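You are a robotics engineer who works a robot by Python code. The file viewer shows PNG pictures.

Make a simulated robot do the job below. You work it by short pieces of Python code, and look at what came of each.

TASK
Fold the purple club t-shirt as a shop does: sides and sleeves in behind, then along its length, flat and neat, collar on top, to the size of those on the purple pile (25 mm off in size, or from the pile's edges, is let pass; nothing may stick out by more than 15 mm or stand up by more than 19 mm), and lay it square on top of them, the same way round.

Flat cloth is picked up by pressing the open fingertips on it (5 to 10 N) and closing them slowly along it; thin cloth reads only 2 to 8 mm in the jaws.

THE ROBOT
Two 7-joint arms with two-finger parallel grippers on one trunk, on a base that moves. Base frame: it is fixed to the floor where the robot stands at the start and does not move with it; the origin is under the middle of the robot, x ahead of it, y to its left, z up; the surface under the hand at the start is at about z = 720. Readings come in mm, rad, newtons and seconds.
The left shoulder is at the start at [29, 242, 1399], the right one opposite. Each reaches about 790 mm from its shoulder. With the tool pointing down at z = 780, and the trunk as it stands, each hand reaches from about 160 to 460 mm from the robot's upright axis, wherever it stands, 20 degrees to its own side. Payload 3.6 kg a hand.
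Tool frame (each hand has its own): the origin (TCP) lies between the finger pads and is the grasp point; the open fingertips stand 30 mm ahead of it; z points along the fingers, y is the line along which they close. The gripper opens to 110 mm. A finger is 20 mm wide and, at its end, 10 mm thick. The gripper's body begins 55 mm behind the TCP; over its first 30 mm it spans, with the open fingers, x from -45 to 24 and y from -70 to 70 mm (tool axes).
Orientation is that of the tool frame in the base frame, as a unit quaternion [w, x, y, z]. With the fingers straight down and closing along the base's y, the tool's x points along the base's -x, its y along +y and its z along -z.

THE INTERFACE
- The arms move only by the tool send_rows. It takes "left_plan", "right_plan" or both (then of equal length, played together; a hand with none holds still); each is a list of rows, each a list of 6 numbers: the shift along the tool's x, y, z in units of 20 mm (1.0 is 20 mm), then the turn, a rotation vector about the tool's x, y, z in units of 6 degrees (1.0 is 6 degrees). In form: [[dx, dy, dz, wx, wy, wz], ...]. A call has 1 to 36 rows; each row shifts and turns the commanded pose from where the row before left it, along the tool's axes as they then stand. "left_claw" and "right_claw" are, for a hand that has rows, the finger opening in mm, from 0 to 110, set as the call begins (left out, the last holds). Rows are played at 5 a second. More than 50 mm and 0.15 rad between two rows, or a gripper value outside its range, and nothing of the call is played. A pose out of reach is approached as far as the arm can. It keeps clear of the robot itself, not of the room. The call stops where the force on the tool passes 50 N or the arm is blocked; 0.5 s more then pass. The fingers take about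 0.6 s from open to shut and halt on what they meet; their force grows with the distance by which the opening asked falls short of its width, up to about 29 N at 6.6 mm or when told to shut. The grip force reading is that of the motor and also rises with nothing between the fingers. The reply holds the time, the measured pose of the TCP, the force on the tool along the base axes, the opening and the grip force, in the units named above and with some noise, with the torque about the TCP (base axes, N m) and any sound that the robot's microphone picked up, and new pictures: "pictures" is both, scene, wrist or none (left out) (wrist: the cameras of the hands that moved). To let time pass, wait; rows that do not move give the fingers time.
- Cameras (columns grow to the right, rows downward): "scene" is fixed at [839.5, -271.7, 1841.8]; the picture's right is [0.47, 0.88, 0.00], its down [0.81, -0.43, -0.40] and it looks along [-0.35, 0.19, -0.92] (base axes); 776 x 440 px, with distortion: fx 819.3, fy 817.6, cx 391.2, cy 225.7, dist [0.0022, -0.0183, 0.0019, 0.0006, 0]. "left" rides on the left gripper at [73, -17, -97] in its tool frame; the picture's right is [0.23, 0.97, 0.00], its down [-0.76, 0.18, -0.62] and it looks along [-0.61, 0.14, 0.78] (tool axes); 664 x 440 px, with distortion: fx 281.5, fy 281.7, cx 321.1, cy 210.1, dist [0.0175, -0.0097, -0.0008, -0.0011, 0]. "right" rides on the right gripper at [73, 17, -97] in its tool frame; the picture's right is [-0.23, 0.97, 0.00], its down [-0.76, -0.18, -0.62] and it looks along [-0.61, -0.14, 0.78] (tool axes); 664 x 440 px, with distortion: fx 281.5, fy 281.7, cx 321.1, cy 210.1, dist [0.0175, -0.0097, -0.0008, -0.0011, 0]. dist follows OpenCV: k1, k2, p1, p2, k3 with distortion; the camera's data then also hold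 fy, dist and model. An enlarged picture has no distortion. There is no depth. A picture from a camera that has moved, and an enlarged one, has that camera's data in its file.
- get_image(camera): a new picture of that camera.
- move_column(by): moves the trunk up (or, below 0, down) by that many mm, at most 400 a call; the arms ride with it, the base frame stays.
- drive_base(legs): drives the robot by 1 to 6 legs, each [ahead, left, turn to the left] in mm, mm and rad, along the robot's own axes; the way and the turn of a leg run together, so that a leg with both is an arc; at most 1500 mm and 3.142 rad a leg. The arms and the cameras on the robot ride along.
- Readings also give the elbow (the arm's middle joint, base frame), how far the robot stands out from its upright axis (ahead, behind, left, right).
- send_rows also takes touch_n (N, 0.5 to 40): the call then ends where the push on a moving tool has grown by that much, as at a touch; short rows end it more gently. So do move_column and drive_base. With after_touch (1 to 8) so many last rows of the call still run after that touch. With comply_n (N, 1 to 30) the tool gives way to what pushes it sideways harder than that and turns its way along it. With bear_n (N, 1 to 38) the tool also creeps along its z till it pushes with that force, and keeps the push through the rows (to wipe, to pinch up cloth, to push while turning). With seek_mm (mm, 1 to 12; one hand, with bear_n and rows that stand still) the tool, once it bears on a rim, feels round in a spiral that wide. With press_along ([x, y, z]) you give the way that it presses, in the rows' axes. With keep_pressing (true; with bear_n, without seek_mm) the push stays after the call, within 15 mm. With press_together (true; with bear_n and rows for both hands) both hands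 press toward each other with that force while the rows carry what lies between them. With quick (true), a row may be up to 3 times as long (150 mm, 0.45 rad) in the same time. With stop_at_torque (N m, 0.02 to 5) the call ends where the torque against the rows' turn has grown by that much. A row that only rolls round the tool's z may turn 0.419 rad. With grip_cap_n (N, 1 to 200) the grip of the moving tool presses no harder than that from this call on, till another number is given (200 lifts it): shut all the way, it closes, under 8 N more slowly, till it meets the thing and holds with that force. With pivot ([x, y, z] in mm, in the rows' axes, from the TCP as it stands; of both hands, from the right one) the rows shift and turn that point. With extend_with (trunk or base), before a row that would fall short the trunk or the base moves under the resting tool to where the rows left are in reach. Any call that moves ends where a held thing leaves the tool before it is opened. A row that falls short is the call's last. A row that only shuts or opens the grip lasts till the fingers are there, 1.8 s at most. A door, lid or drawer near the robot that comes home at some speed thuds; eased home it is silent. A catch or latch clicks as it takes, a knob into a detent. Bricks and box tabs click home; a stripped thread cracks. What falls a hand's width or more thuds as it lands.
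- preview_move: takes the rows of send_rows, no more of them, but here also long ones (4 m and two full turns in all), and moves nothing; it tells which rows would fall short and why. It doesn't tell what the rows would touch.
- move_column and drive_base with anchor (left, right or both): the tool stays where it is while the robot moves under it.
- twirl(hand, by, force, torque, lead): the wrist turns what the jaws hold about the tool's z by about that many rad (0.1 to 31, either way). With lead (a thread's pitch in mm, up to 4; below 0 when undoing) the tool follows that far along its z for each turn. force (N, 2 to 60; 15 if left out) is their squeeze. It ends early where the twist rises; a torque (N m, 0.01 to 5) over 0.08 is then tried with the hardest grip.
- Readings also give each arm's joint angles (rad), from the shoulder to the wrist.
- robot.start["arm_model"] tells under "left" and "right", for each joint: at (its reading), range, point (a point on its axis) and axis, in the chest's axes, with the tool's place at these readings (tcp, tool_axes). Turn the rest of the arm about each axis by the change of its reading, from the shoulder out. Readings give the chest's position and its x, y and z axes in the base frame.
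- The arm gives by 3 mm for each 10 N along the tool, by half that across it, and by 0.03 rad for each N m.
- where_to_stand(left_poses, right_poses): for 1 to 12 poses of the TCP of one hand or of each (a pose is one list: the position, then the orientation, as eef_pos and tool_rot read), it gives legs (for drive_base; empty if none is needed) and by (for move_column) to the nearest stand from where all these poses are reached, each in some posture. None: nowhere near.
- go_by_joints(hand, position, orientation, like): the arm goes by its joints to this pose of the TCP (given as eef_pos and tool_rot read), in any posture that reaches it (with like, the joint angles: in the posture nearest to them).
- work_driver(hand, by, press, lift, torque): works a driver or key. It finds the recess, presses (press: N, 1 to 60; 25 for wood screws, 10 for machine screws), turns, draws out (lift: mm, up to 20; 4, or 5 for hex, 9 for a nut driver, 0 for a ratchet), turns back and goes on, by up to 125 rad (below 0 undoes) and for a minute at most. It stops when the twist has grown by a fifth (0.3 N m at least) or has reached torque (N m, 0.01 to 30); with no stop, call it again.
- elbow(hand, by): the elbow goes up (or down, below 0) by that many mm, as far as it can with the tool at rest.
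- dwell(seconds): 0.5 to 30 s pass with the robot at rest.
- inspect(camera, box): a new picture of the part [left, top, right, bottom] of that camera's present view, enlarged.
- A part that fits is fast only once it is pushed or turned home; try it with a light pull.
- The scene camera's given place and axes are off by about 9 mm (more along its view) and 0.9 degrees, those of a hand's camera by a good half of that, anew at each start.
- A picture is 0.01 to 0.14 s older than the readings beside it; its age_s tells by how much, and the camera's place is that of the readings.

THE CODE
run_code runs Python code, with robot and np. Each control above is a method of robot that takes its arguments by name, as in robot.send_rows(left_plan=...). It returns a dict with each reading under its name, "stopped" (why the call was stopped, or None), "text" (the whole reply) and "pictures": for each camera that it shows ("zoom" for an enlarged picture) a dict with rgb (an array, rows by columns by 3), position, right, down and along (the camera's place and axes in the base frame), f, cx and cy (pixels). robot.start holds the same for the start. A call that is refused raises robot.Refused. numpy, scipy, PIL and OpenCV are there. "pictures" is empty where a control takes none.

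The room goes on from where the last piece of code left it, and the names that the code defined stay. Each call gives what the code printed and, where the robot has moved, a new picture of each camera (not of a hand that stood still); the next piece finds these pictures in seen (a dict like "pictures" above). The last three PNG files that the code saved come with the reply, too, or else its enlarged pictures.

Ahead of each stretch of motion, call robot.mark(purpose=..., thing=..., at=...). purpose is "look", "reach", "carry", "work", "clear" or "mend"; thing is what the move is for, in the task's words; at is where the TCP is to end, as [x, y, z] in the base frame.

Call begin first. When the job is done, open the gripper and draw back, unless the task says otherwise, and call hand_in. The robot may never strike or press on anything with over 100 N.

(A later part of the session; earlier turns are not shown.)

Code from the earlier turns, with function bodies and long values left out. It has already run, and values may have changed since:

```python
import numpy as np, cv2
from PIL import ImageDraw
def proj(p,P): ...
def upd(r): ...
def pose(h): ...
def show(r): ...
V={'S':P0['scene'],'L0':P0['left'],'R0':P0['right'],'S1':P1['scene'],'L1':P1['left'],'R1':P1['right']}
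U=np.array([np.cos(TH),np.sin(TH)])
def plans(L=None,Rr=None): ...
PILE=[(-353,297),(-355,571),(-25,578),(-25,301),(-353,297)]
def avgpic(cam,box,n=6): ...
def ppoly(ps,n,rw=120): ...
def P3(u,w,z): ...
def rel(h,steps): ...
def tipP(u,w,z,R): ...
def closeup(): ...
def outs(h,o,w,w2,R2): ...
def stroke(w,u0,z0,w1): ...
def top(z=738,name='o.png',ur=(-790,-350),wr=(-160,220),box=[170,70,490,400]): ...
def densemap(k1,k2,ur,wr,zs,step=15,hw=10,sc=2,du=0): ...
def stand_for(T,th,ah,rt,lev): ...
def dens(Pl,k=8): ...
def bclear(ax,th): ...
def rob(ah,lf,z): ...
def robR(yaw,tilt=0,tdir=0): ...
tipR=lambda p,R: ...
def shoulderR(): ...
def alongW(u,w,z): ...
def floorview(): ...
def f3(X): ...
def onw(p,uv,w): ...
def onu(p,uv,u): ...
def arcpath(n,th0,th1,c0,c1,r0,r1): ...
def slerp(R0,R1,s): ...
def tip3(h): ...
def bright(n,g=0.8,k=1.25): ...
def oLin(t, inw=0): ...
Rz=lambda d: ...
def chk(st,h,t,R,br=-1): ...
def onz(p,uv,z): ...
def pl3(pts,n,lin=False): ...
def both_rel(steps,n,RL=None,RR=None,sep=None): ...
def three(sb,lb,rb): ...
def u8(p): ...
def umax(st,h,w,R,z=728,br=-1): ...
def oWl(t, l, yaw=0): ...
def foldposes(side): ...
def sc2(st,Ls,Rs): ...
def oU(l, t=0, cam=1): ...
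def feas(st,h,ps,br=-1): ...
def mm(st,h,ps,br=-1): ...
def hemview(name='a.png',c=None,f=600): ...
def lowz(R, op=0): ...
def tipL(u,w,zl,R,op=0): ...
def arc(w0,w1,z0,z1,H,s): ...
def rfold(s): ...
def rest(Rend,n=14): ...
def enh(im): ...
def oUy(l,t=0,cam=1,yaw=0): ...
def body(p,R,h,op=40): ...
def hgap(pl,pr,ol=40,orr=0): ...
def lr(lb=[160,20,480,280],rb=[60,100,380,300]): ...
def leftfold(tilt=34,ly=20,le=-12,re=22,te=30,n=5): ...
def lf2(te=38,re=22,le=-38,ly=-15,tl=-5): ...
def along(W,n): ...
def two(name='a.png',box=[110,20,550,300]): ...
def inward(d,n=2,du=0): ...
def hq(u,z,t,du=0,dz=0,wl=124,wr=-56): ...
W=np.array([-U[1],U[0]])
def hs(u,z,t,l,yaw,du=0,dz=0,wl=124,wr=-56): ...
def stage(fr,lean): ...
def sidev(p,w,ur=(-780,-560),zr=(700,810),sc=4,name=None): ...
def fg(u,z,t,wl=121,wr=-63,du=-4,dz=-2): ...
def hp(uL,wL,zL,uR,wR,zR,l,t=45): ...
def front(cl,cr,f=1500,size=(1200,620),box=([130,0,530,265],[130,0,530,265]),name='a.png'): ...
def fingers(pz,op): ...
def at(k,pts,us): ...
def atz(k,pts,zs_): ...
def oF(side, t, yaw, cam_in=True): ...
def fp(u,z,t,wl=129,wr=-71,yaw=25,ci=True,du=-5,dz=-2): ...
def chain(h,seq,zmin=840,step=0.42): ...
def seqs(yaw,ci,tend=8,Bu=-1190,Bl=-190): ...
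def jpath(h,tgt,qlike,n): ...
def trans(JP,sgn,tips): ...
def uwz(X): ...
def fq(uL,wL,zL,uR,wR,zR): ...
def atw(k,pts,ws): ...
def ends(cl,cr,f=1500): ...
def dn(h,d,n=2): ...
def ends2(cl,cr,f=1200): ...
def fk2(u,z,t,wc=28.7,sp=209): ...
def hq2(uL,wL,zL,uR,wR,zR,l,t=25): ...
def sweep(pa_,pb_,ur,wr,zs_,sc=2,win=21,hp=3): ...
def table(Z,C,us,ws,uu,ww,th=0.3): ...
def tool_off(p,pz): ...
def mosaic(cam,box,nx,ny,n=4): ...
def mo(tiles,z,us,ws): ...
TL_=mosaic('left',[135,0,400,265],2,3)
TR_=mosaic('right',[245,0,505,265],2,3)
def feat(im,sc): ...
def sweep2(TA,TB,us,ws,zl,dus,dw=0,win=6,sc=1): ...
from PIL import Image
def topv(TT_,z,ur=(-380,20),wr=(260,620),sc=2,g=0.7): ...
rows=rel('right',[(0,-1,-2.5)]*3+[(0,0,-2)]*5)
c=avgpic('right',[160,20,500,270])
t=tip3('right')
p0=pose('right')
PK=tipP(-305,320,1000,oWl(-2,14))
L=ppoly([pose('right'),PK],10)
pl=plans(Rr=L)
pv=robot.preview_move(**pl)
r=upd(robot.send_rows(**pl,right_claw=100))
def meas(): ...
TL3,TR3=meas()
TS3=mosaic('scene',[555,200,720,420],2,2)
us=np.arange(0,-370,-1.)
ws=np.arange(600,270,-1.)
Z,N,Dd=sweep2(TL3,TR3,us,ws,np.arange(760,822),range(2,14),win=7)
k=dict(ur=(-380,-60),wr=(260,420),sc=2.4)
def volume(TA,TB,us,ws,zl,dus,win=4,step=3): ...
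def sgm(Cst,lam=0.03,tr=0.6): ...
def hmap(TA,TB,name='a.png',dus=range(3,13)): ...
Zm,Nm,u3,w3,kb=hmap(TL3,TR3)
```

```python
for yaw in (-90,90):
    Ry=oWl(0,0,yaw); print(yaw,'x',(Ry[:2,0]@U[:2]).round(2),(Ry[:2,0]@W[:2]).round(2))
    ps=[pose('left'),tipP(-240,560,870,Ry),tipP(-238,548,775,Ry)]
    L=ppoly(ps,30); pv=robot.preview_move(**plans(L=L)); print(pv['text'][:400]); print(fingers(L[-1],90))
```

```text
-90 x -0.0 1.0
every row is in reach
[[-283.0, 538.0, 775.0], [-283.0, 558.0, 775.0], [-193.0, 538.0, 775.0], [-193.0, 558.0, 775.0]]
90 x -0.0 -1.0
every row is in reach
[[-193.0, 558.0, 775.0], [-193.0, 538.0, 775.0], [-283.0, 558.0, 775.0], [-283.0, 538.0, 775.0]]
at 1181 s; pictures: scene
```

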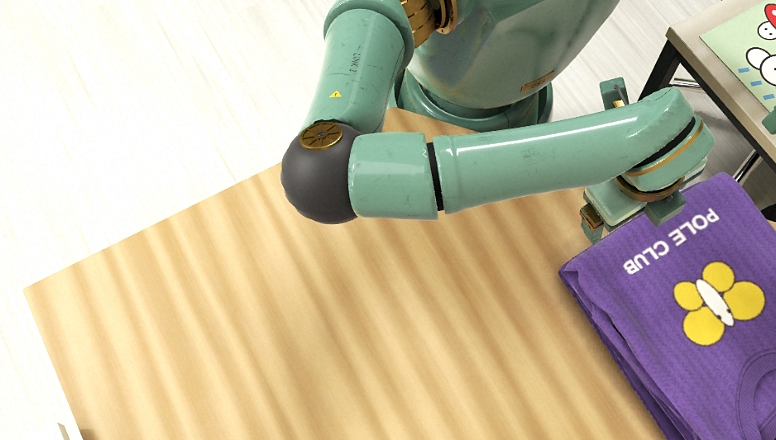

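```python
Ry=oWl(0,0,-94)
ps=[pose('left'),tipP(-240,556,860,Ry)]
robot.mark(purpose="reach",thing="purple club t-shirt, left edge",at=list(map(float,ps[-1][0])))
L=ppoly(ps,20); pl=plans(L=L); pv=robot.preview_move(**pl); print(pv['text'][:200]); print(fingers(L[-1],90))
if 'every row' in pv['text']:
    r=upd(robot.send_rows(**pl,left_claw=86)); show(r)
    TL4=mosaic('left',[60,0,600,250],3,2)
    print(uwz(np.array(TL4[0]['position'])))
    c=avgpic('left',[60,0,600,300]); Image.fromarray(u8(c)['rgb']).save('c.png'); bright('c.png')
    Image.fromarray(topv(TL4,795,wr=(300,660))).save('b.png')
```

```text
every row is in reach
[[-286.0, 549.0, 860.0], [-284.0, 569.0, 860.0], [-196.0, 543.0, 860.0], [-194.0, 563.0, 860.0]]
t 1185.3 stopped: None
left [669.7 374.5 890.1] z [ 0. -0. -1.] y [ 1.   -0.03  0.  ] F [-0.3, 0.3, -0.6] open 85.9 grip 0.1 elbow [524.8, 626.0, 1072.9] q [1.927, 0.522, -1.576, 1.721, 2.258, -1.934, 0.182]
right [ 617.   129.1 1029.5] z [-0.05  0.24 -0.97] y [-0.04  0.97  0.24] F [0.0, 0.0, -0.7] open 100.3 grip 0.0 elbow [502.1, -174.0, 1170.1] q [2.344, 0.726, -1.655, 1.888, 2.672, -1.78, 1.723]
base [133.5, 234.8, 0.042] chest [239.7, 241.0, 1059.2] [0.9575, 0.0444, -0.2849] travel [-173.0, 591.0] out [600.0, 320.0, 430.0, 490.0]
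["left joints allow a turn about the tool's z of: [3.665, -3.491]"]
[[-250.28752705  625.36965675  983.37437897]]
at 1185 s; pictures: scene, left, c.png, b.png
```

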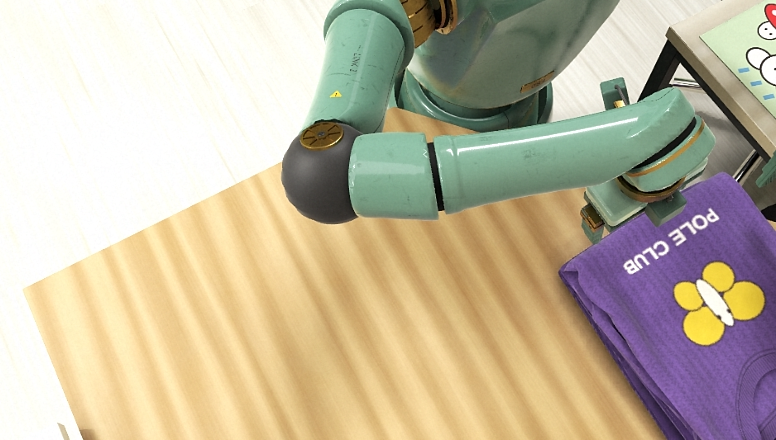

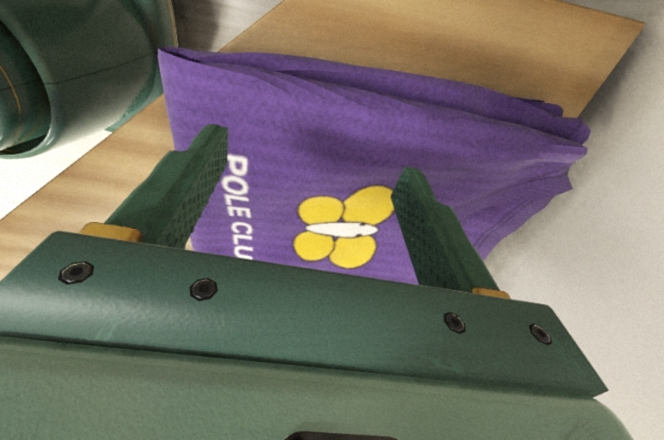

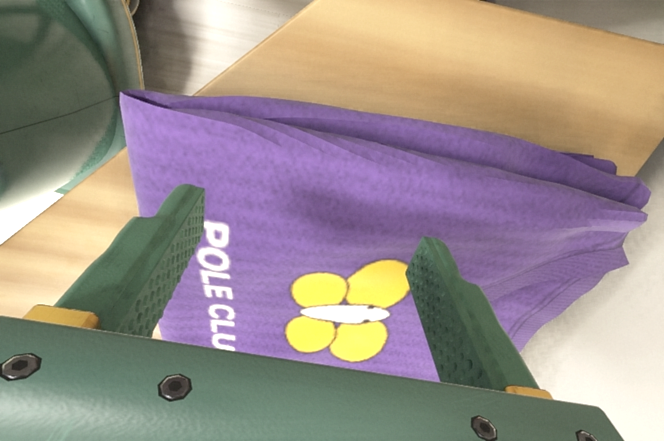

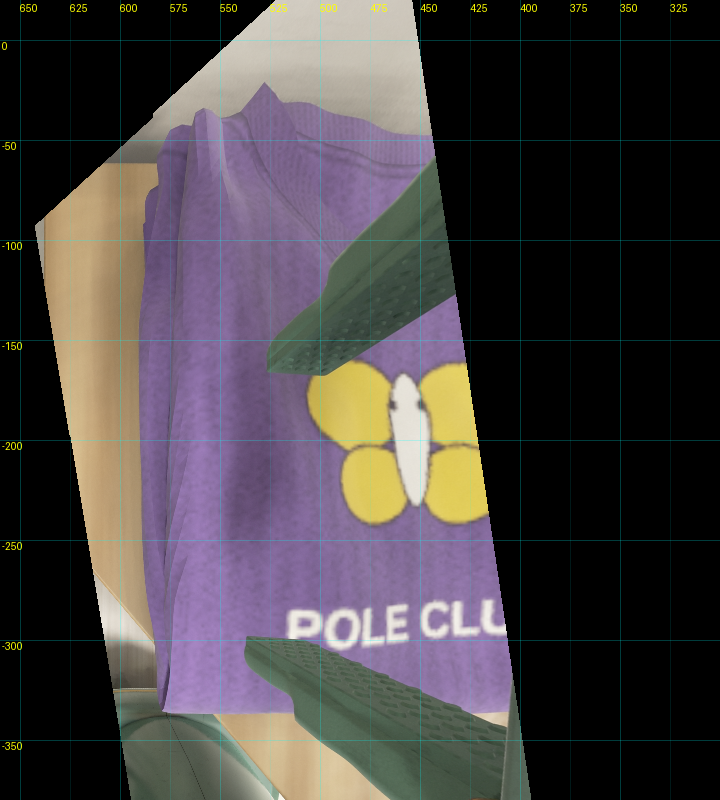

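```python
Ry=oWl(0,0,-95)
ps=[pose('left'),tipP(-238,551,812,Ry),tipP(-238,548,786,Ry)]
robot.mark(purpose="work",thing="purple club t-shirt, left edge patted flat",at=list(map(float,tipP(-238,547,772,Ry)[0])))
L=ppoly(ps,10); pl=plans(L=L); pv=robot.preview_move(**pl); print(pv['text'][:200])
r=upd(robot.send_rows(**pl)); print(r['left_wrist_force'],tip3('left'))
r=upd(robot.send_rows(left_plan=rel('left',[(0,-0.5,-2.5)]*3+[(0,0,-2)]*7),touch_n=7)); show(r); print(tip3('left'))
c=avgpic('left',[60,0,600,300]); Image.fromarray(u8(c)['rgb']).save('c.png'); bright('c.png')
c=avgpic('right',[245,0,505,265]); Image.fromarray(u8(c)['rgb']).save('b.png'); bright('b.png')
```

```text
every row is in reach
[-0.1, 0.3, -0.4] [-237.2796533   548.22908076  785.70011998]
t 1190.5 stopped: stopped in row 10 (left hand): the force on the tool changed by as much as was asked; the commanded pose now lies on the row's line, as far along as the tool got
left [672.9 365.2 799.9] z [ 0.  0. -1.] y [ 1.   -0.04  0.  ] F [-0.3, 0.2, 3.4] open 85.8 grip 0.1 elbow [529.1, 615.0, 1015.1] q [1.73, 0.482, -1.597, 1.672, 2.011, -1.808, 0.106]
right [ 616.7  128.9 1029.5] z [-0.05  0.24 -0.97] y [-0.04  0.97  0.24] F [0.3, -0.2, -0.6] open 100.3 grip 0.0 elbow [502.1, -174.0, 1170.1] q [2.344, 0.726, -1.655, 1.888, 2.672, -1.78, 1.723]
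base [133.5, 234.8, 0.042] chest [239.4, 240.9, 1059.2] [0.9576, 0.0444, -0.2846] travel [-173.0, 591.0] out [600.0, 320.0, 420.0, 490.0]
["left joints allow a turn about the tool's z of: [3.316, -3.491]", "stopped in row 10 (left hand): the force on the tool changed by as much as was asked; the commanded pose now lies on the row's line, as far along as the tool got"]
[-237.59965606  546.79820107  769.90005999]
at 1191 s; pictures: scene, left, c.png, b.png
```

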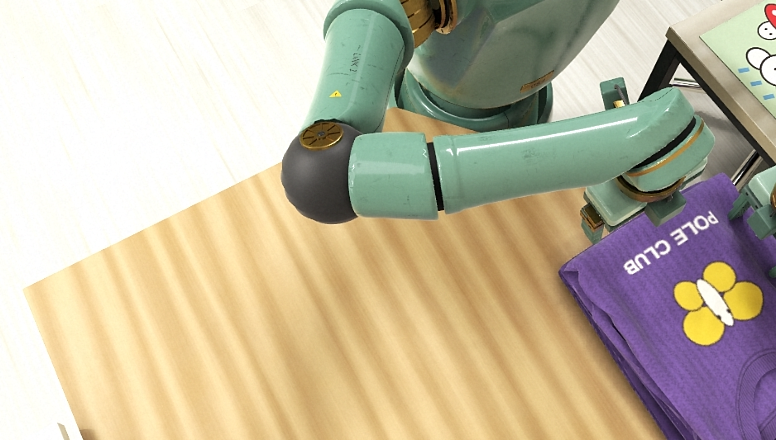

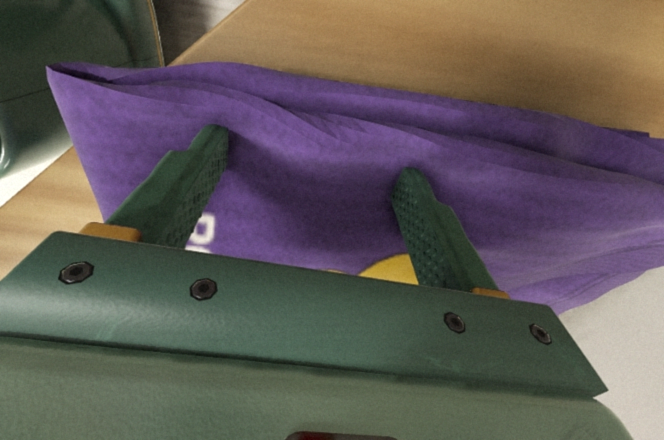

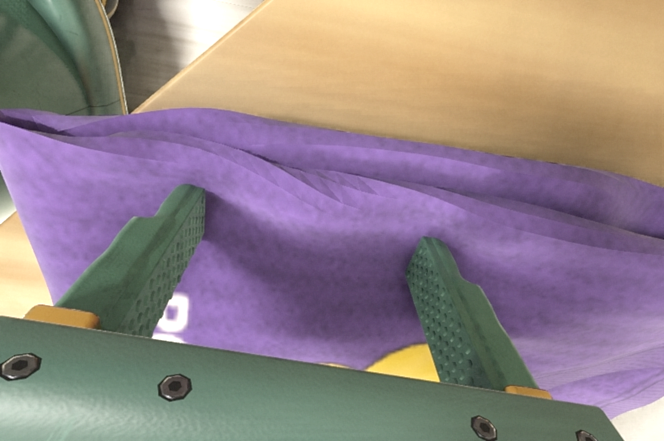

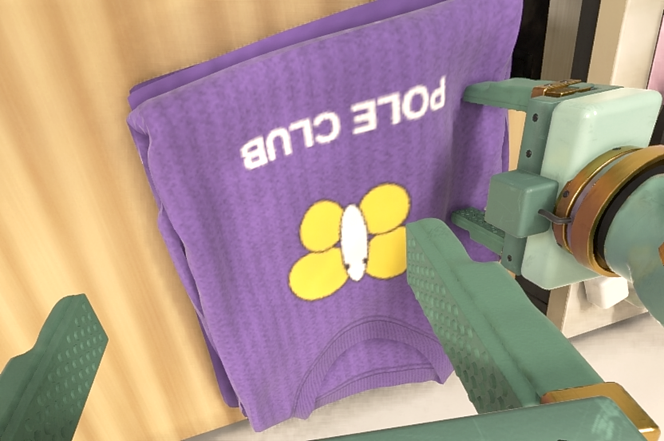

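```python
t=tip3('left'); p0=pose('left')
ps=[p0,tipP(t[0],t[1],t[2]+40,p0[1]),tipP(-240,556,860,oWl(0,0,-94))]
L=ppoly(ps,12); pl=plans(L=L); r=upd(robot.send_rows(**pl)); print(tip3('left'))
TL5=mosaic('left',[60,0,600,250],3,2); TR5=mosaic('right',[245,0,505,265],2,2)
k=dict(ur=(-380,0),wr=(450,630),sc=2.1)
Image.fromarray(np.hstack([topv(TL4,795,**k),topv(TL5,795,**k)])).save('a.png')
Image.fromarray(np.hstack([topv(TR3,795,**k),topv(TR5,795,**k)])).save('b.png')
c=avgpic('left',[60,0,600,300]); Image.fromarray(u8(c)['rgb']).save('c.png'); bright('c.png')
```

```text
[-239.25742282  555.82058253  858.50012001]
at 1193 s; pictures: scene, left, a.png, b.png, c.png
```

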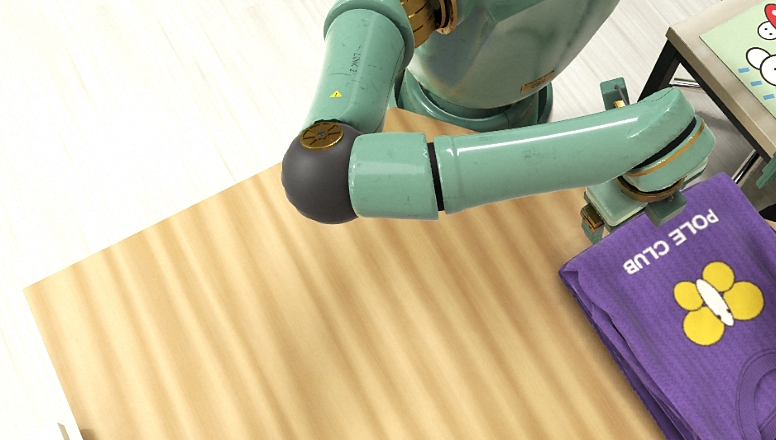

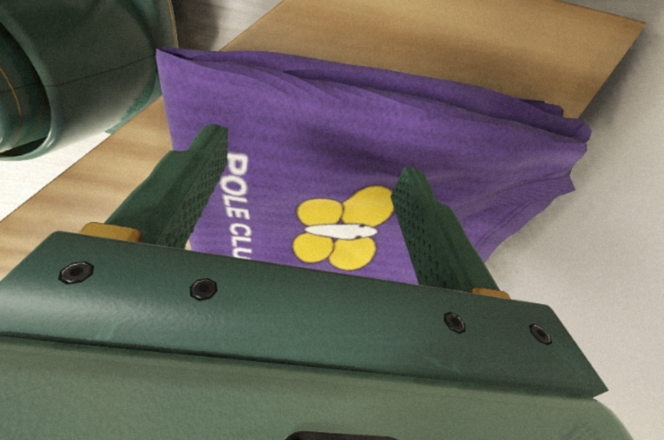

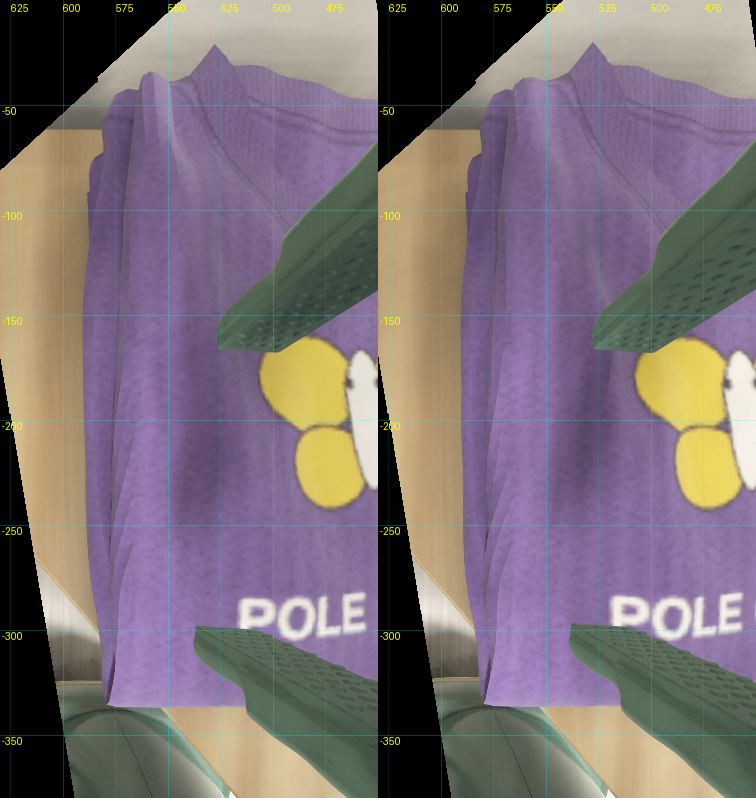

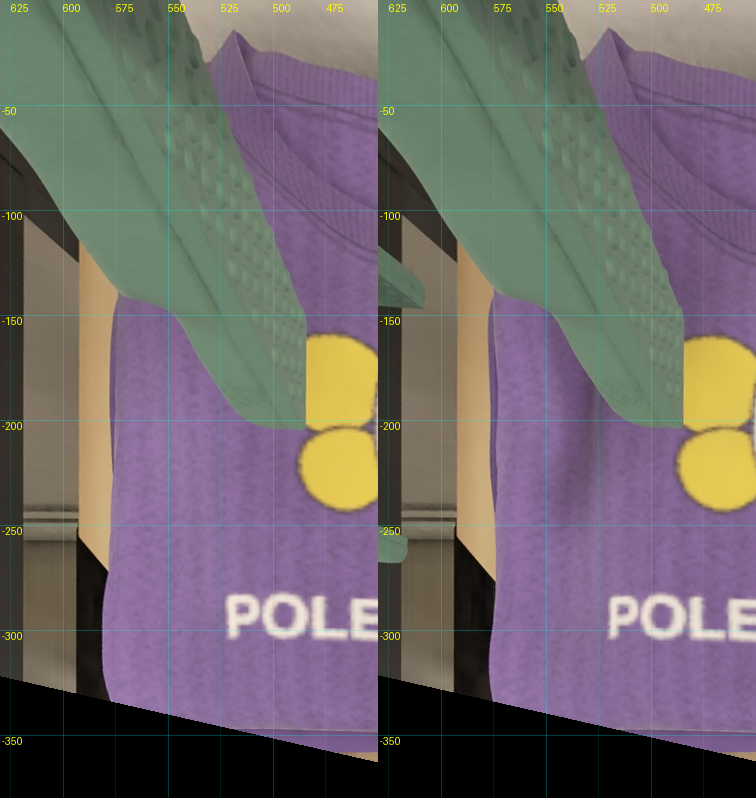

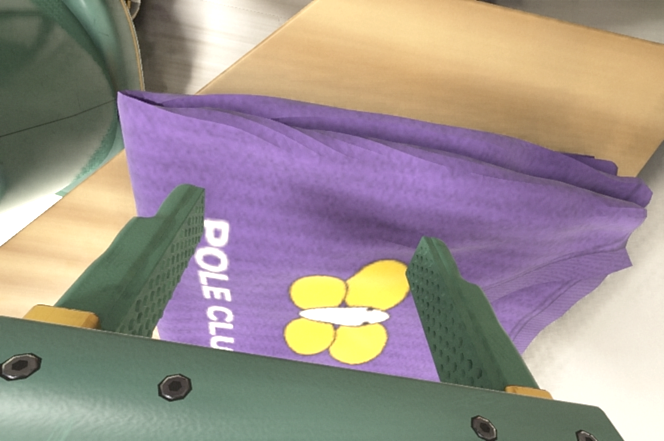

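```python
Za,Na,_,_,kba=hmap(TL4,TR3,'a.png',dus=range(-12,6))
Zb_,Nb_,_,_,kbb=hmap(TL5,TR5,'b.png',dus=range(-12,6))
cols=[575,570,560,550,540,530,520,510,500,480,460,440,420]
table(Za,Na,u3,w3,range(-40,-360,-20),cols,0.2); table(Zb_,Nb_,u3,w3,range(-40,-360,-20),cols,0.2)
print(np.median(kba[Na>0.4])-12,np.median(kbb[Nb_>0.4])-12)
```

```text
575  570  560  550  540  530  520  510  500  480  460  440  420
  -40    .    .    .    .    .  764  790  790  789  787  781  773    .
  -60    .    .    .    .    .    .  769  790  785  784  780    .    .
  -80    .    .    .    .    .    .  760  789  787  782    .    .    .
 -100    .    .    .    .    .    .    .  760  769  763    .    .    .
 -120  771    .    .    .    .    .    .    .  775    .    .    .    .
 -140  770  773  793    .    .    .    .    .    .    .    .  779  769
 -160  794  773  803  805  807    .    .    .    .  782    .    .  777
 -180  764  769  801  781  781  805    .    .  760  784  783  777  773
 -200  764  767  802  783  782  805  780  778  778  798  802  784  761
 -220  791  778  800  800  778  804  804  792  780  792  787  784  791
 -240  792  792  801  799  801  802  804  803  801    .    .  786  765
 -260  792  766  801  799  799  800  802  802  802  796  789  785  782
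 -280  782  801  800  799  799  799  800  801  801  798  791  785  781
 -300  781  801  801  799  787    .    .  785  799  797  792  785  782
 -320  799  800  799  799  787  775    .    .    .    .    .  787  785
 -340    .    .  779  776  774  772    .  780    .    .    .    .    .
       575  570  560  550  540  530  520  510  500  480  460  440  420
  -40    .    .    .    .    .  764  789  789  789  786  781  771    .
  -60    .    .    .    .    .    .  766  769  767  783  779    .    .
  -80    .    .    .    .    .    .  760  789  787  781    .    .    .
 -100    .    .    .    .    .    .    .  767  776  761    .    .    .
 -120  765    .    .    .    .    .    .    .  772    .    .    .    .
 -140  760  798  800  798    .    .    .    .    .    .    .  779  778
 -160  792  801  798  798    .    .    .    .    .  781    .    .  776
 -180  792  795  795  796  795  807    .    .    .  769  783  794  782
 -200  792  793  792  792  792  794  797  784  775  795  802  784  763
 -220  792  794  795  791  791  794  798  798  798  793  787  784  779
 -240  787  787  796  792  792  794  797  799  799    .    .  786  765
 -260  785  785  795  791  791  794  797  798  799  795  789  785  782
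 -280  769  795  791  789  789  792  795  798  799  797  790  785  782
 -300  772  796  793  790  791    .    .    .  781  791  791  785  781
 -320  795  796  794  793  783  773    .    .    .    .    .  786  785
 -340    .    .    .  780  780  775    .  779    .    .    .    .    .
0.0 1.0
at 1193 s; pictures: a.png, b.png
```

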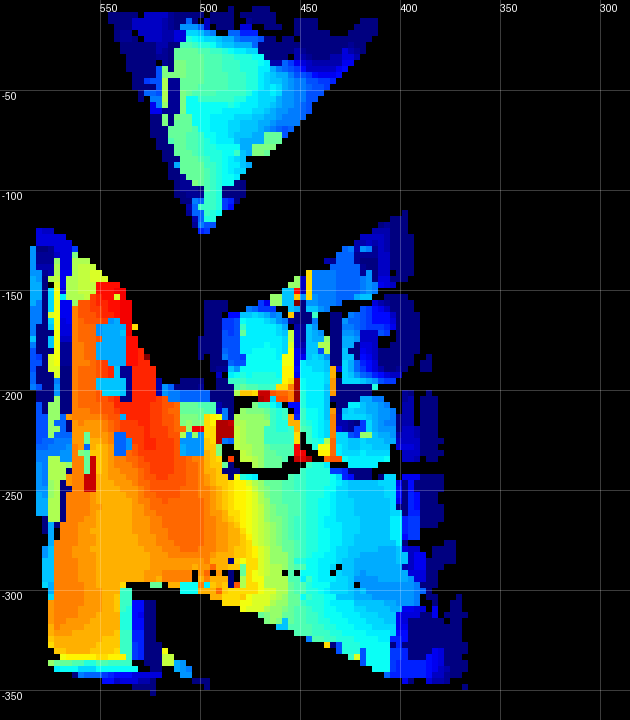

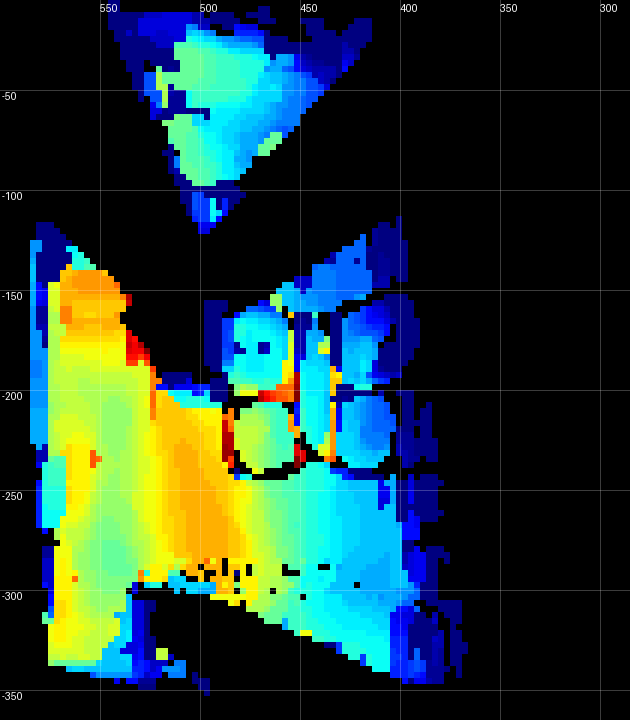

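```python
Zc,Nc,_,_,kbc=hmap(TL3,TL4,'a.png',dus=range(-14,0))
cols=[570,565,560,555,550,545,540,530,520,510,500,480,460]
table(Zc,Nc,u3,w3,range(-30,-340,-15),cols,0.2); print(np.median(kbc[Nc>0.4])-14)
```

```text
570  565  560  555  550  545  540  530  520  510  500  480  460
  -30  771    .  779  760  760  760  760  762  764  782    .  777  771
  -45  787  790    .  793  792  792  769  766    .  773  760  777  783
  -60  797  805  805  803  800  800  773  773  778  772  760  761    .
  -75  797  798  807  807  806  806  804  774  802  819  819  782    .
  -90  798  799  801  811  810  809  806  806  806  805  765  804    .
 -105  800  804  804  813  812  810  772  775  771  770  767    .    .
 -120  807  808  809  807  809  809  770  776  776  794  772    .    .
 -135  808  807  808  807  809  809  767  770  781    .    .    .    .
 -150  803  806  806  807  810  812  760  762    .    .    .    .  804
 -165  803  803  804  807  810  812  761  764  781  782    .  777  760
 -180  802  803  804  807  811  812  765  764  804  781  795  792  781
 -195  799  805  805  808  814  813    .  809  806  776  809  792  779
 -210  799  802  800  800  808  808  808  807  804  777  777  802  763
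 -225  807  803  801  801  801  801  802  806  806  805  801  793  784
 -240  799  801  800    .  798  798  798  760  805  766  776  776    .
 -255  798  807  806  798  798  805  801  764  803  767  774  778  772
 -270  798  805  805  805  805  805  804  763  764  764  770  778  775
 -285  804  802  802  804    .  800  799  800  796  785  781  779  772
 -300  805  805  805  803  800  797  794  760    .  768    .  797  792
 -315  802  802  802  803  802  801  800  760    .    .    .    .  776
 -330  801  772  794  795  797  797  764  765  770    .    .    .    .
-1.0
at 1193 s; pictures: a.png
```

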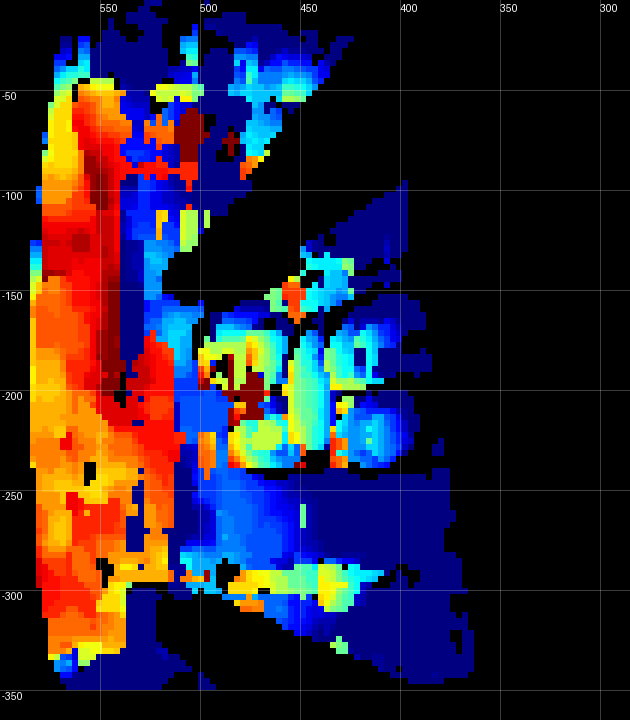

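```python
def pat(h,u,w,R,op,thing,zup=828,fn=7,zfree=788,dw=-0.5):
    t=tip3(h); p0=pose(h)
    ps=[p0]
    if t[2]<zup-5: ps.append(tipP(t[0],t[1],zup-6,p0[1]))
    ps+=[tipP(u+(t[0]-u)*0.12,w+2+(t[1]-w)*0.12,zup,R),tipP(u,w+2,zup-14,R),tipP(u,w,zfree,R)]
    robot.mark(purpose="work",thing=thing,at=list(map(float,tipP(u,w,772,R)[0])))
    L=ppoly(ps,18); pl=plans(L=L) if h=='left' else plans(Rr=L)
    pv=robot.preview_move(**pl); assert 'every row' in pv['text'],pv['text']
    r=upd(robot.send_rows(**pl,**({h+'_claw':op} if op is not None else {}))); print(r['stopped'],r[h+'_wrist_force'],tip3(h))
    r=upd(robot.send_rows(**{h+'_plan':rel(h,[(0,dw,-2.5)]*3+[(0,0,-2)]*8)},touch_n=fn)); print(r['stopped'],r[h+'_wrist_force'],tip3(h))
    return r
r=pat('left',-104,545,oWl(0,0,-92),56,"purple club t-shirt, left edge patted flat"); show(r)
c=avgpic('left',[60,0,600,300]); Image.fromarray(u8(c)['rgb']).save('c.png'); bright('c.png')
```

```text
None [-0.3, 0.3, -0.6] [-104.92489439  545.02537676  787.50030008]
stopped in row 11 (left hand): the force on the tool changed by as much as was asked; the commanded pose now lies on the row's line, as far along as the tool got [-0.3, 0.4, 2.8] [-104.67634369  543.81370515  769.40029966]
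t 1200.5 stopped: stopped in row 11 (left hand): the force on the tool changed by as much as was asked; the commanded pose now lies on the row's line, as far along as the tool got
left [806.  367.9 799.4] z [-0.  0. -1.] y [ 1.    0.01 -0.  ] F [-0.3, 0.4, 2.8] open 56.2 grip 0.1 elbow [556.0, 512.2, 1011.1] q [1.716, 0.138, -1.497, 0.808, 2.011, -1.833, -0.363]
right [ 616.7  128.9 1029.5] z [-0.05  0.24 -0.97] y [-0.04  0.97  0.24] F [0.1, -0.1, -0.5] open 100.3 grip 0.0 elbow [502.1, -174.0, 1170.1] q [2.344, 0.726, -1.655, 1.888, 2.672, -1.78, 1.723]
base [133.5, 234.8, 0.042] chest [239.4, 240.9, 1059.2] [0.9576, 0.0445, -0.2847] travel [-173.0, 590.0] out [730.0, 320.0, 330.0, 490.0]
["left joints allow a turn about the tool's z of: [2.618, -3.491]", "stopped in row 11 (left hand): the force on the tool changed by as much as was asked; the commanded pose now lies on the row's line, as far along as the tool got"]
at 1201 s; pictures: scene, left, c.png
```

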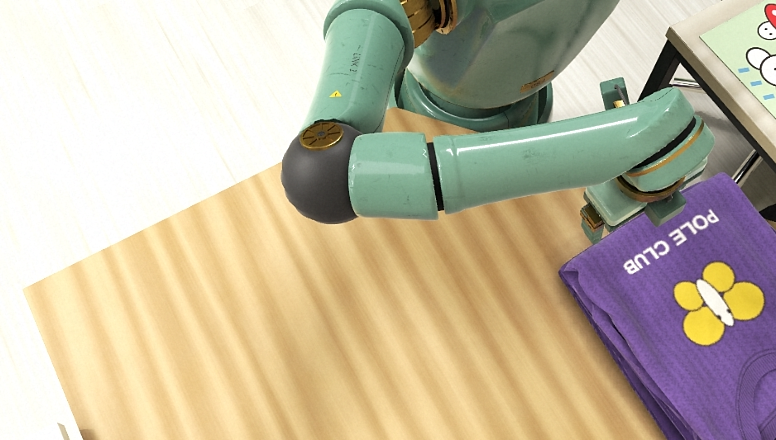

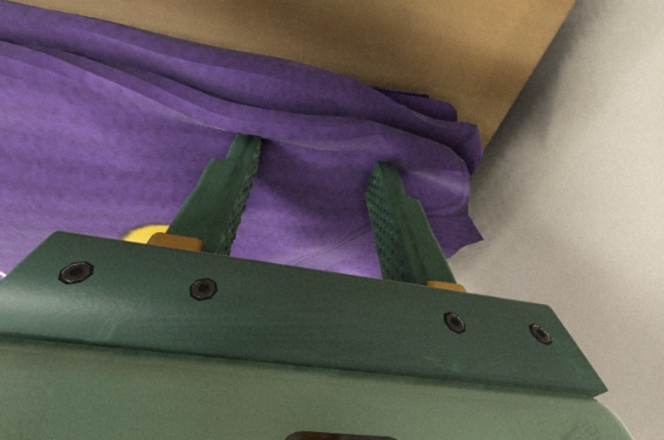

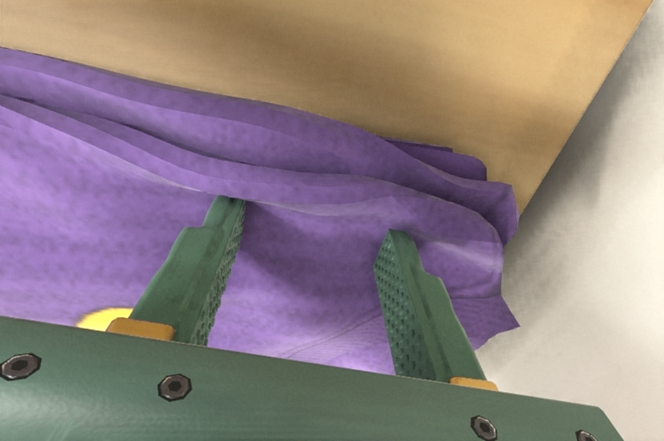

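```python
r=pat('left',-247,506,oWl(0,0,-83),None,"purple club t-shirt, ridge patted flat",zup=830,dw=0)
t=tip3('left'); p0=pose('left')
PKL=tipP(-311,560.6,999.8,oWl(-2,-14))
robot.mark(purpose="clear",thing="purple club t-shirt",at=list(map(float,PKL[0])))
r=upd(robot.send_rows(left_plan=rel('left',[(0,0,2),(0,0,4),(0,0,6),(0,0,8),(0,0,10),(0,0,14),(-2,2,18)])))
L=ppoly([pose('left'),PKL],18); pl=plans(L=L); pv=robot.preview_move(**pl); print(pv['text'][:200])
r=upd(robot.send_rows(**pl,left_claw=100)); show(r)
TL6,TR6=meas()
Zm,Nm,u3,w3,kb=hmap(TL6,TR6)
table(Zm,Nm,u3,w3,range(-40,-360,-20),[575,570,560,550,540,530,520,500,480,440,400,380,360,350,340,330,320,310],0.2)
print(np.percentile(Zm[Nm>0.3],[5,25,50,75,90,95,99]))
Image.fromarray(topv(TL6,790)).save('b.png'); Image.fromarray(topv(TR6,790)).save('c.png')
```

```text
None [-0.2, 0.2, -0.3] [-247.26174201  505.20135382  786.70029977]
stopped in row 11 (left hand): the force on the tool changed by as much as was asked; the commanded pose now lies on the row's line, as far along as the tool got [-1.0, 0.2, 3.7] [-246.55810712  505.27133914  769.60029977]
every row is in reach
t 1213.3 stopped: None
left [ 599.4  383.6 1029.5] z [-0.02 -0.24 -0.97] y [-0.04  0.97 -0.24] F [-0.2, 0.2, -0.8] open 99.7 grip 0.2 elbow [454.9, 676.1, 1187.0] q [2.435, 0.716, -1.758, 1.909, 2.684, -1.693, 1.667]
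right [ 616.8  129.  1029.5] z [-0.05  0.24 -0.97] y [-0.04  0.97  0.24] F [0.1, 0.0, -0.4] open 100.3 grip 0.0 elbow [502.1, -174.0, 1170.1] q [2.344, 0.726, -1.655, 1.888, 2.672, -1.78, 1.723]
base [133.5, 234.8, 0.042] chest [239.5, 241.0, 1059.2] [0.9576, 0.0444, -0.2848] travel [-173.0, 591.0] out [540.0, 320.0, 490.0, 490.0]
["left joints allow a turn about the tool's z of: [5.411, -1.745]"]
       575  570  560  550  540  530  520  500  480  440  400  380  360  350  340  330  320  310
  -40    .    .    .    .    .  788  790  786  784  774  776  780  779  779  765    .    .    .
  -60    .    .    .    .    .    .  790  786  782  774  778  778  779  779    .    .    .    .
  -80    .    .    .    .    .    .    .  785  777  770  776  777  779  764    .    .    .    .
 -100    .    .    .    .    .    .    .  786  778  772  777  778    .    .    .    .    .    .
 -120    .    .    .    .    .    .    .  783  780  774  778  778    .    .    .    .    .    .
 -140  766    .    .    .    .    .    .    .  781  776  777  778    .    .    .    .    .    .
 -160  791  792  796  796    .    .    .    .  776  777  768  770    .    .    .    .    .    .
 -180  790  792  795  796  796    .    .    .  781    .  777  763    .    .    .  789  789    .
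 -200  776  792  793  793  793  792  772    .  783  782  780  762    .    .  780  789  790  775
 -220  779  795  794  791  789  788  789  787  788  782    .  781  778  778  780  786  791  776
 -240  783  797  795  791  790  789  789  789  791  782  785  784  778  777  781  787  792  780
 -260  782  796  795  792  792  792  791  790  791  783  783  785  779  778  781  788  790  775
 -280    .  794  793  791  791  792  792  788  791  783  781  784  781  780  782  786  787  771
 -300  793  794  793  791  791  792  793    .  792  782  779  780  783  783  784  786  787  770
 -320  794  793  793  792  792  793  794  794  790  782  780  784  788  788  788  789  789    .
 -340    .    .    .  791  791  792  792  792  790  785  783  784    .    .    .    .    .    .
[766. 777. 782. 789. 792. 794. 797.]
at 1213 s; pictures: scene, left, a.png, b.png, c.png
```

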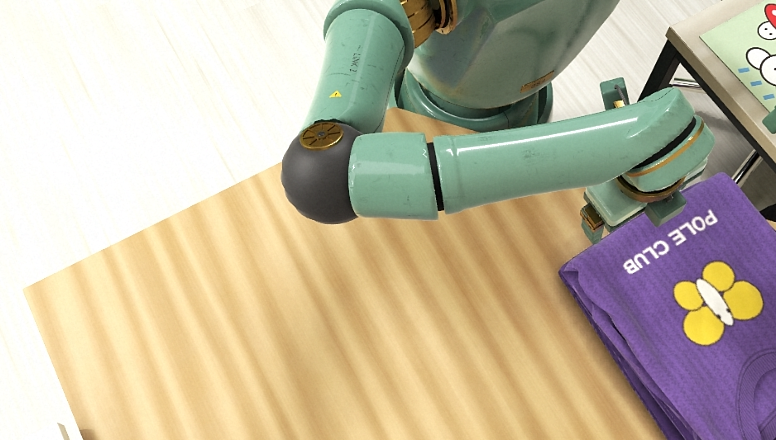

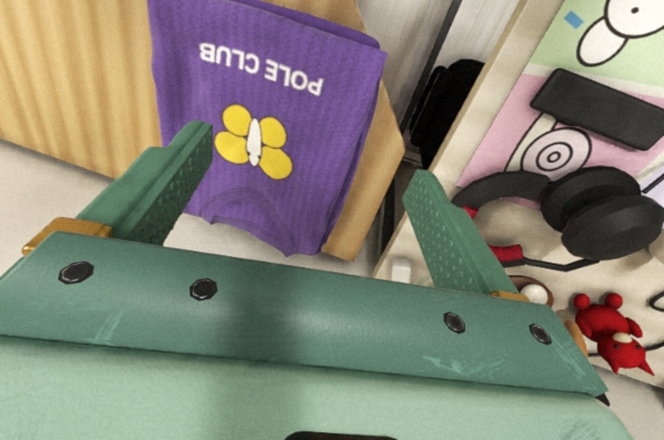

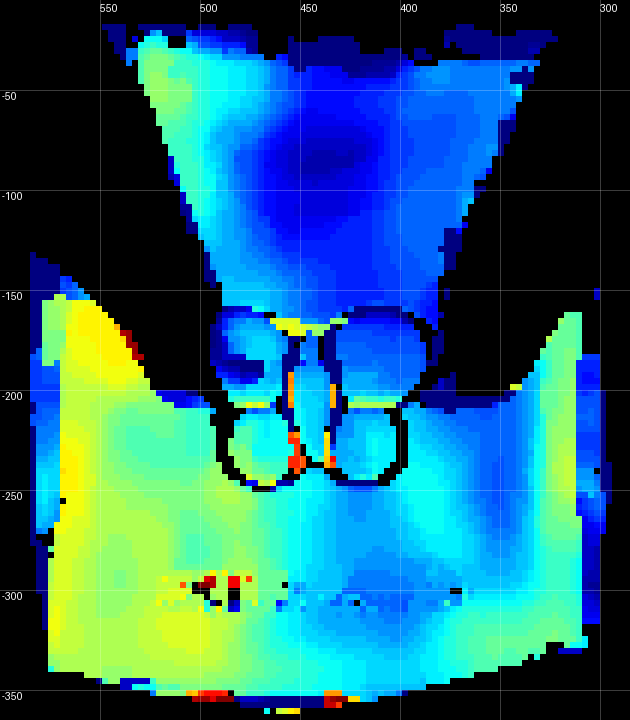

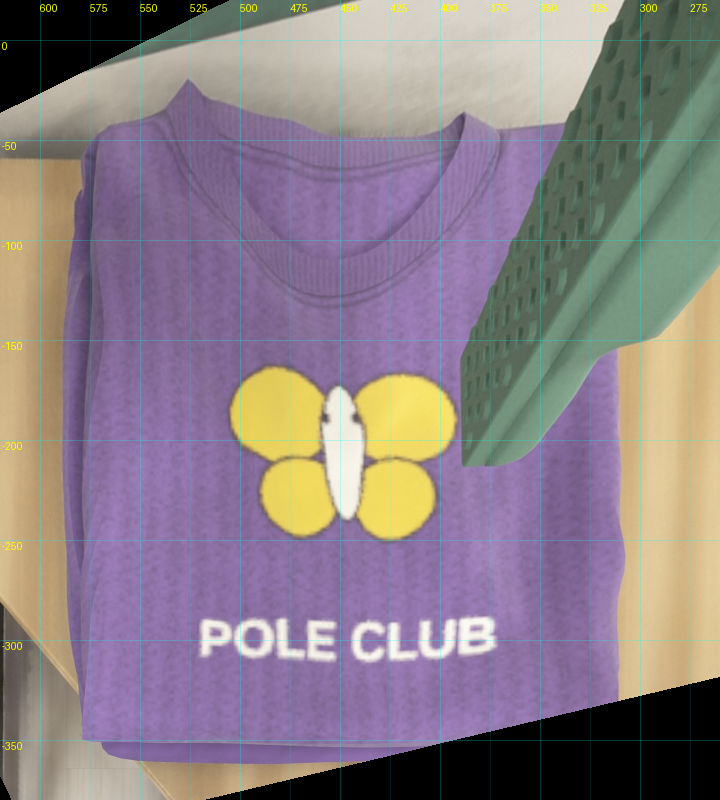

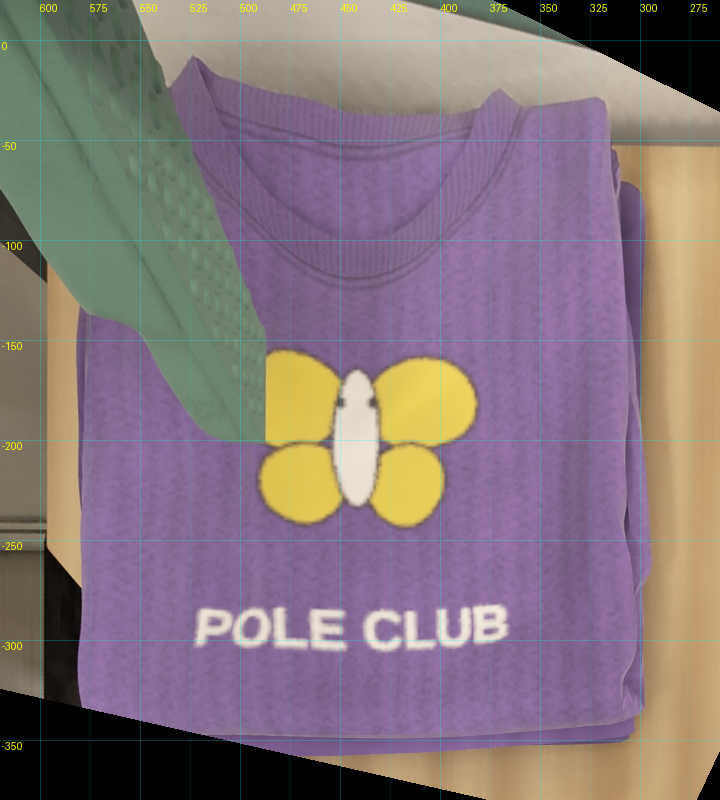

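```python
print(list(V.keys())[-80:])
TRw=mosaic('right',[240,0,510,265],3,3)
k=dict(ur=(-385,-285),wr=(275,610),sc=3.4)
Image.fromarray(np.vstack([topv(TL6,753,**k),topv(TRw,753,**k)])).save('a.png')
k=dict(ur=(-380,20),wr=(270,350),sc=2.6)
k2=dict(ur=(-380,20),wr=(540,620),sc=2.6)
Image.fromarray(np.hstack([topv(TL6,770,**k2),topv(TL5,770,**k2),topv(TRw,770,**k),topv(TS3,770,**k)])).save('b.png')
```

```text
['S', 'L0', 'R0', 'S1', 'L1', 'R1', 'L_pile', 'L_hemR', 'L_hemL', 'R_hemR', 'R_hemL', 'R_slv', 's9', 'r9', 'l9', 'r9b', 's10', 'l10', 'L5', 'R5', 'l14', 'l15', 'l16', 's19', 'r19', 'l19', 's21', 'r21', 'l21', 'r23', 'l23', 'r24', 'l24', 's24', 's24b', 's25', 'l1', 'r1', 's1', 'r2', 's', 's2', 'l2', 'lf', 'rf', 'lw', 'rw', 'l0', 'lu', 'c_scene', 'c_left', 'c_right', 'lu2', 'lu3', 'qa', 'r0', 'ru', 'l2u', 'l3', 'l3u', 'r3', 'l', 'r', 'L', 'R', 'L2', 'R2', 'L3', 'R3', 'lA', 'rA', 'lB', 'rB', 'sR', 'SR', 'rR', 'rS', 'sB']
at 1213 s; pictures: a.png, b.png
```

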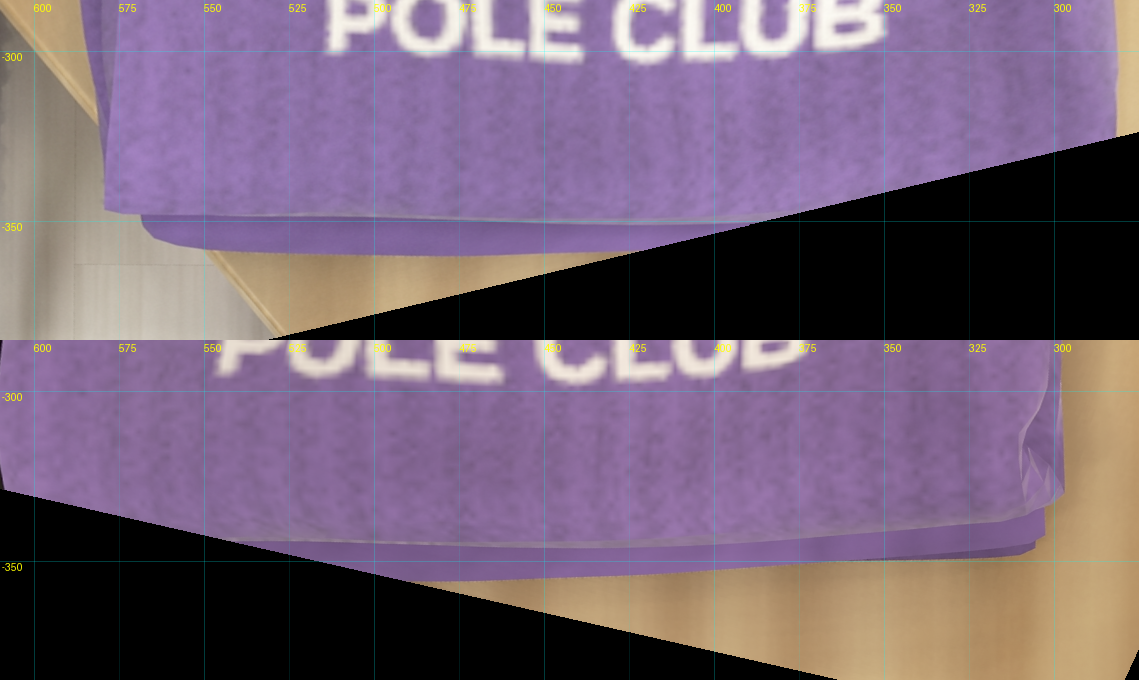

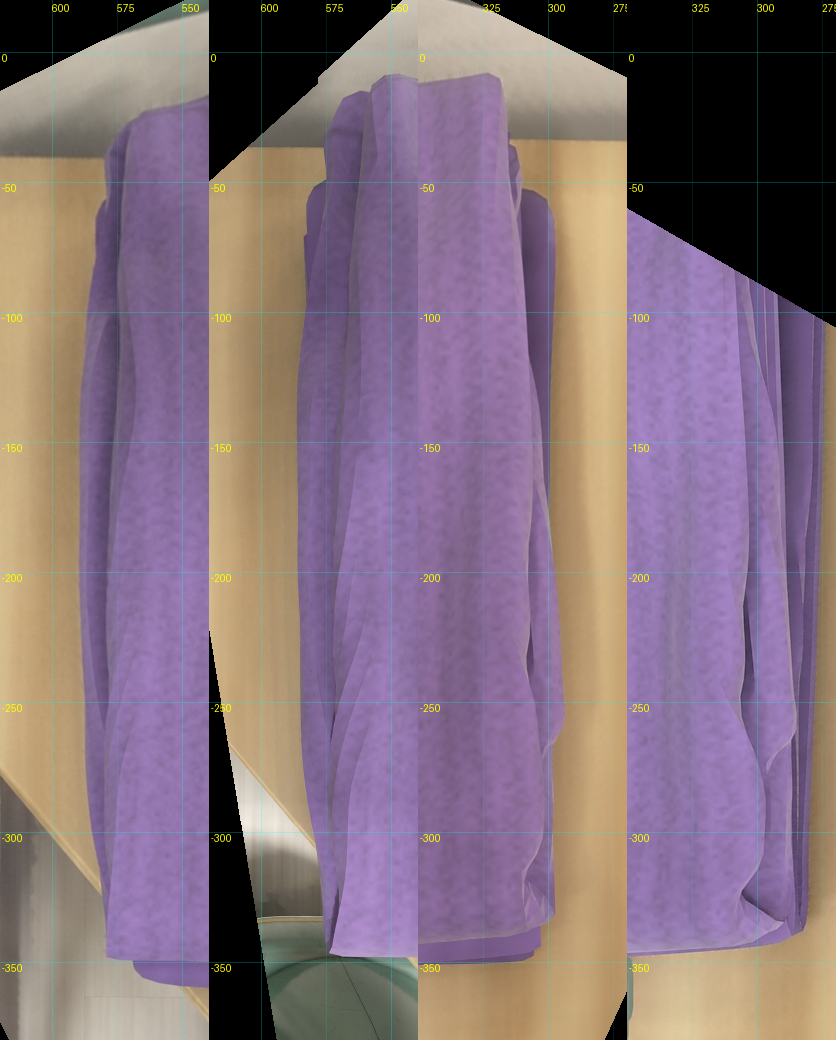

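```python
print(PILE)
out=[]
for k_,p in V.items():
    try:
        P_=np.array([P3(u,w,758) for u,w in [(-350,300),(-350,570),(-25,305),(-25,580),(-190,440)]])
        uv=proj(p,P_); H_,W_=p['rgb'].shape[:2]; ins=((uv[:,0]>0)&(uv[:,0]<W_)&(uv[:,1]>0)&(uv[:,1]<H_))
        fr=((P_-np.array(p['position']))@np.array(p['along']))>0
        if (ins&fr).sum()>=3: print(k_,(ins&fr).astype(int),uwz(np.array(p['position'])).round(0),round(p['f']))
    except Exception as e: pass
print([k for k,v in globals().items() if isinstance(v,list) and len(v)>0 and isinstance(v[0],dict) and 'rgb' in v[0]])
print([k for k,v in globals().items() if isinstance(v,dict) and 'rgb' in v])
```

```text
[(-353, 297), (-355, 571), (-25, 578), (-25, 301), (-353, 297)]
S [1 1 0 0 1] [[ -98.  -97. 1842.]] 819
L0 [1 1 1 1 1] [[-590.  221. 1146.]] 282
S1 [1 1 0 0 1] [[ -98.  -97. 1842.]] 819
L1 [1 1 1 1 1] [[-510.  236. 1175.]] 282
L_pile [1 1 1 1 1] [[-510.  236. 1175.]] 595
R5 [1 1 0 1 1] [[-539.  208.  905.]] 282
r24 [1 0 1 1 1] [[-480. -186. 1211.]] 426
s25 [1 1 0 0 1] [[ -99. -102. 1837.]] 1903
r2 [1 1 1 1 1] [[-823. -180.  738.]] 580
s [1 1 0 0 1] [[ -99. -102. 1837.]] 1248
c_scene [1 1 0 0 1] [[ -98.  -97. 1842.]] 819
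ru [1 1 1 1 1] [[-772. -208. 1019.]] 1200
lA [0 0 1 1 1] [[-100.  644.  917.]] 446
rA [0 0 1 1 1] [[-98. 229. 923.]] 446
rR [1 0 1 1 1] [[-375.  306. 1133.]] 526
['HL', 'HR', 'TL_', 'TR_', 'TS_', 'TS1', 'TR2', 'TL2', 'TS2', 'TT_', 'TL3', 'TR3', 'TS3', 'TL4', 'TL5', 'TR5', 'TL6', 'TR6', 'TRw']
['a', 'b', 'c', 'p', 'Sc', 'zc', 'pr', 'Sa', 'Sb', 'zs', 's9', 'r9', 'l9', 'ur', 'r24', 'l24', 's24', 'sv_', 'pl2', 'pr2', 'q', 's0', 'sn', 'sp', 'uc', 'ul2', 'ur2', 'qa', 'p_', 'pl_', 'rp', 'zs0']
at 1213 s; pictures: none, as the robot has not moved
```

```python
k=dict(ur=(-380,20),wr=(260,620),sc=2)
Image.fromarray(topv([V['L_pile']],756,**k)).save('a.png')
Image.fromarray(topv([V['s25']],756,**k)).save('b.png')
k=dict(ur=(-380,20),wr=(260,620),sc=1.5)
Image.fromarray(np.hstack([topv([V['lA']],756,**k),topv([V['rA']],756,**k)])).save('c.png')
```

```text
at 1213 s; pictures: a.png, b.png, c.png
```

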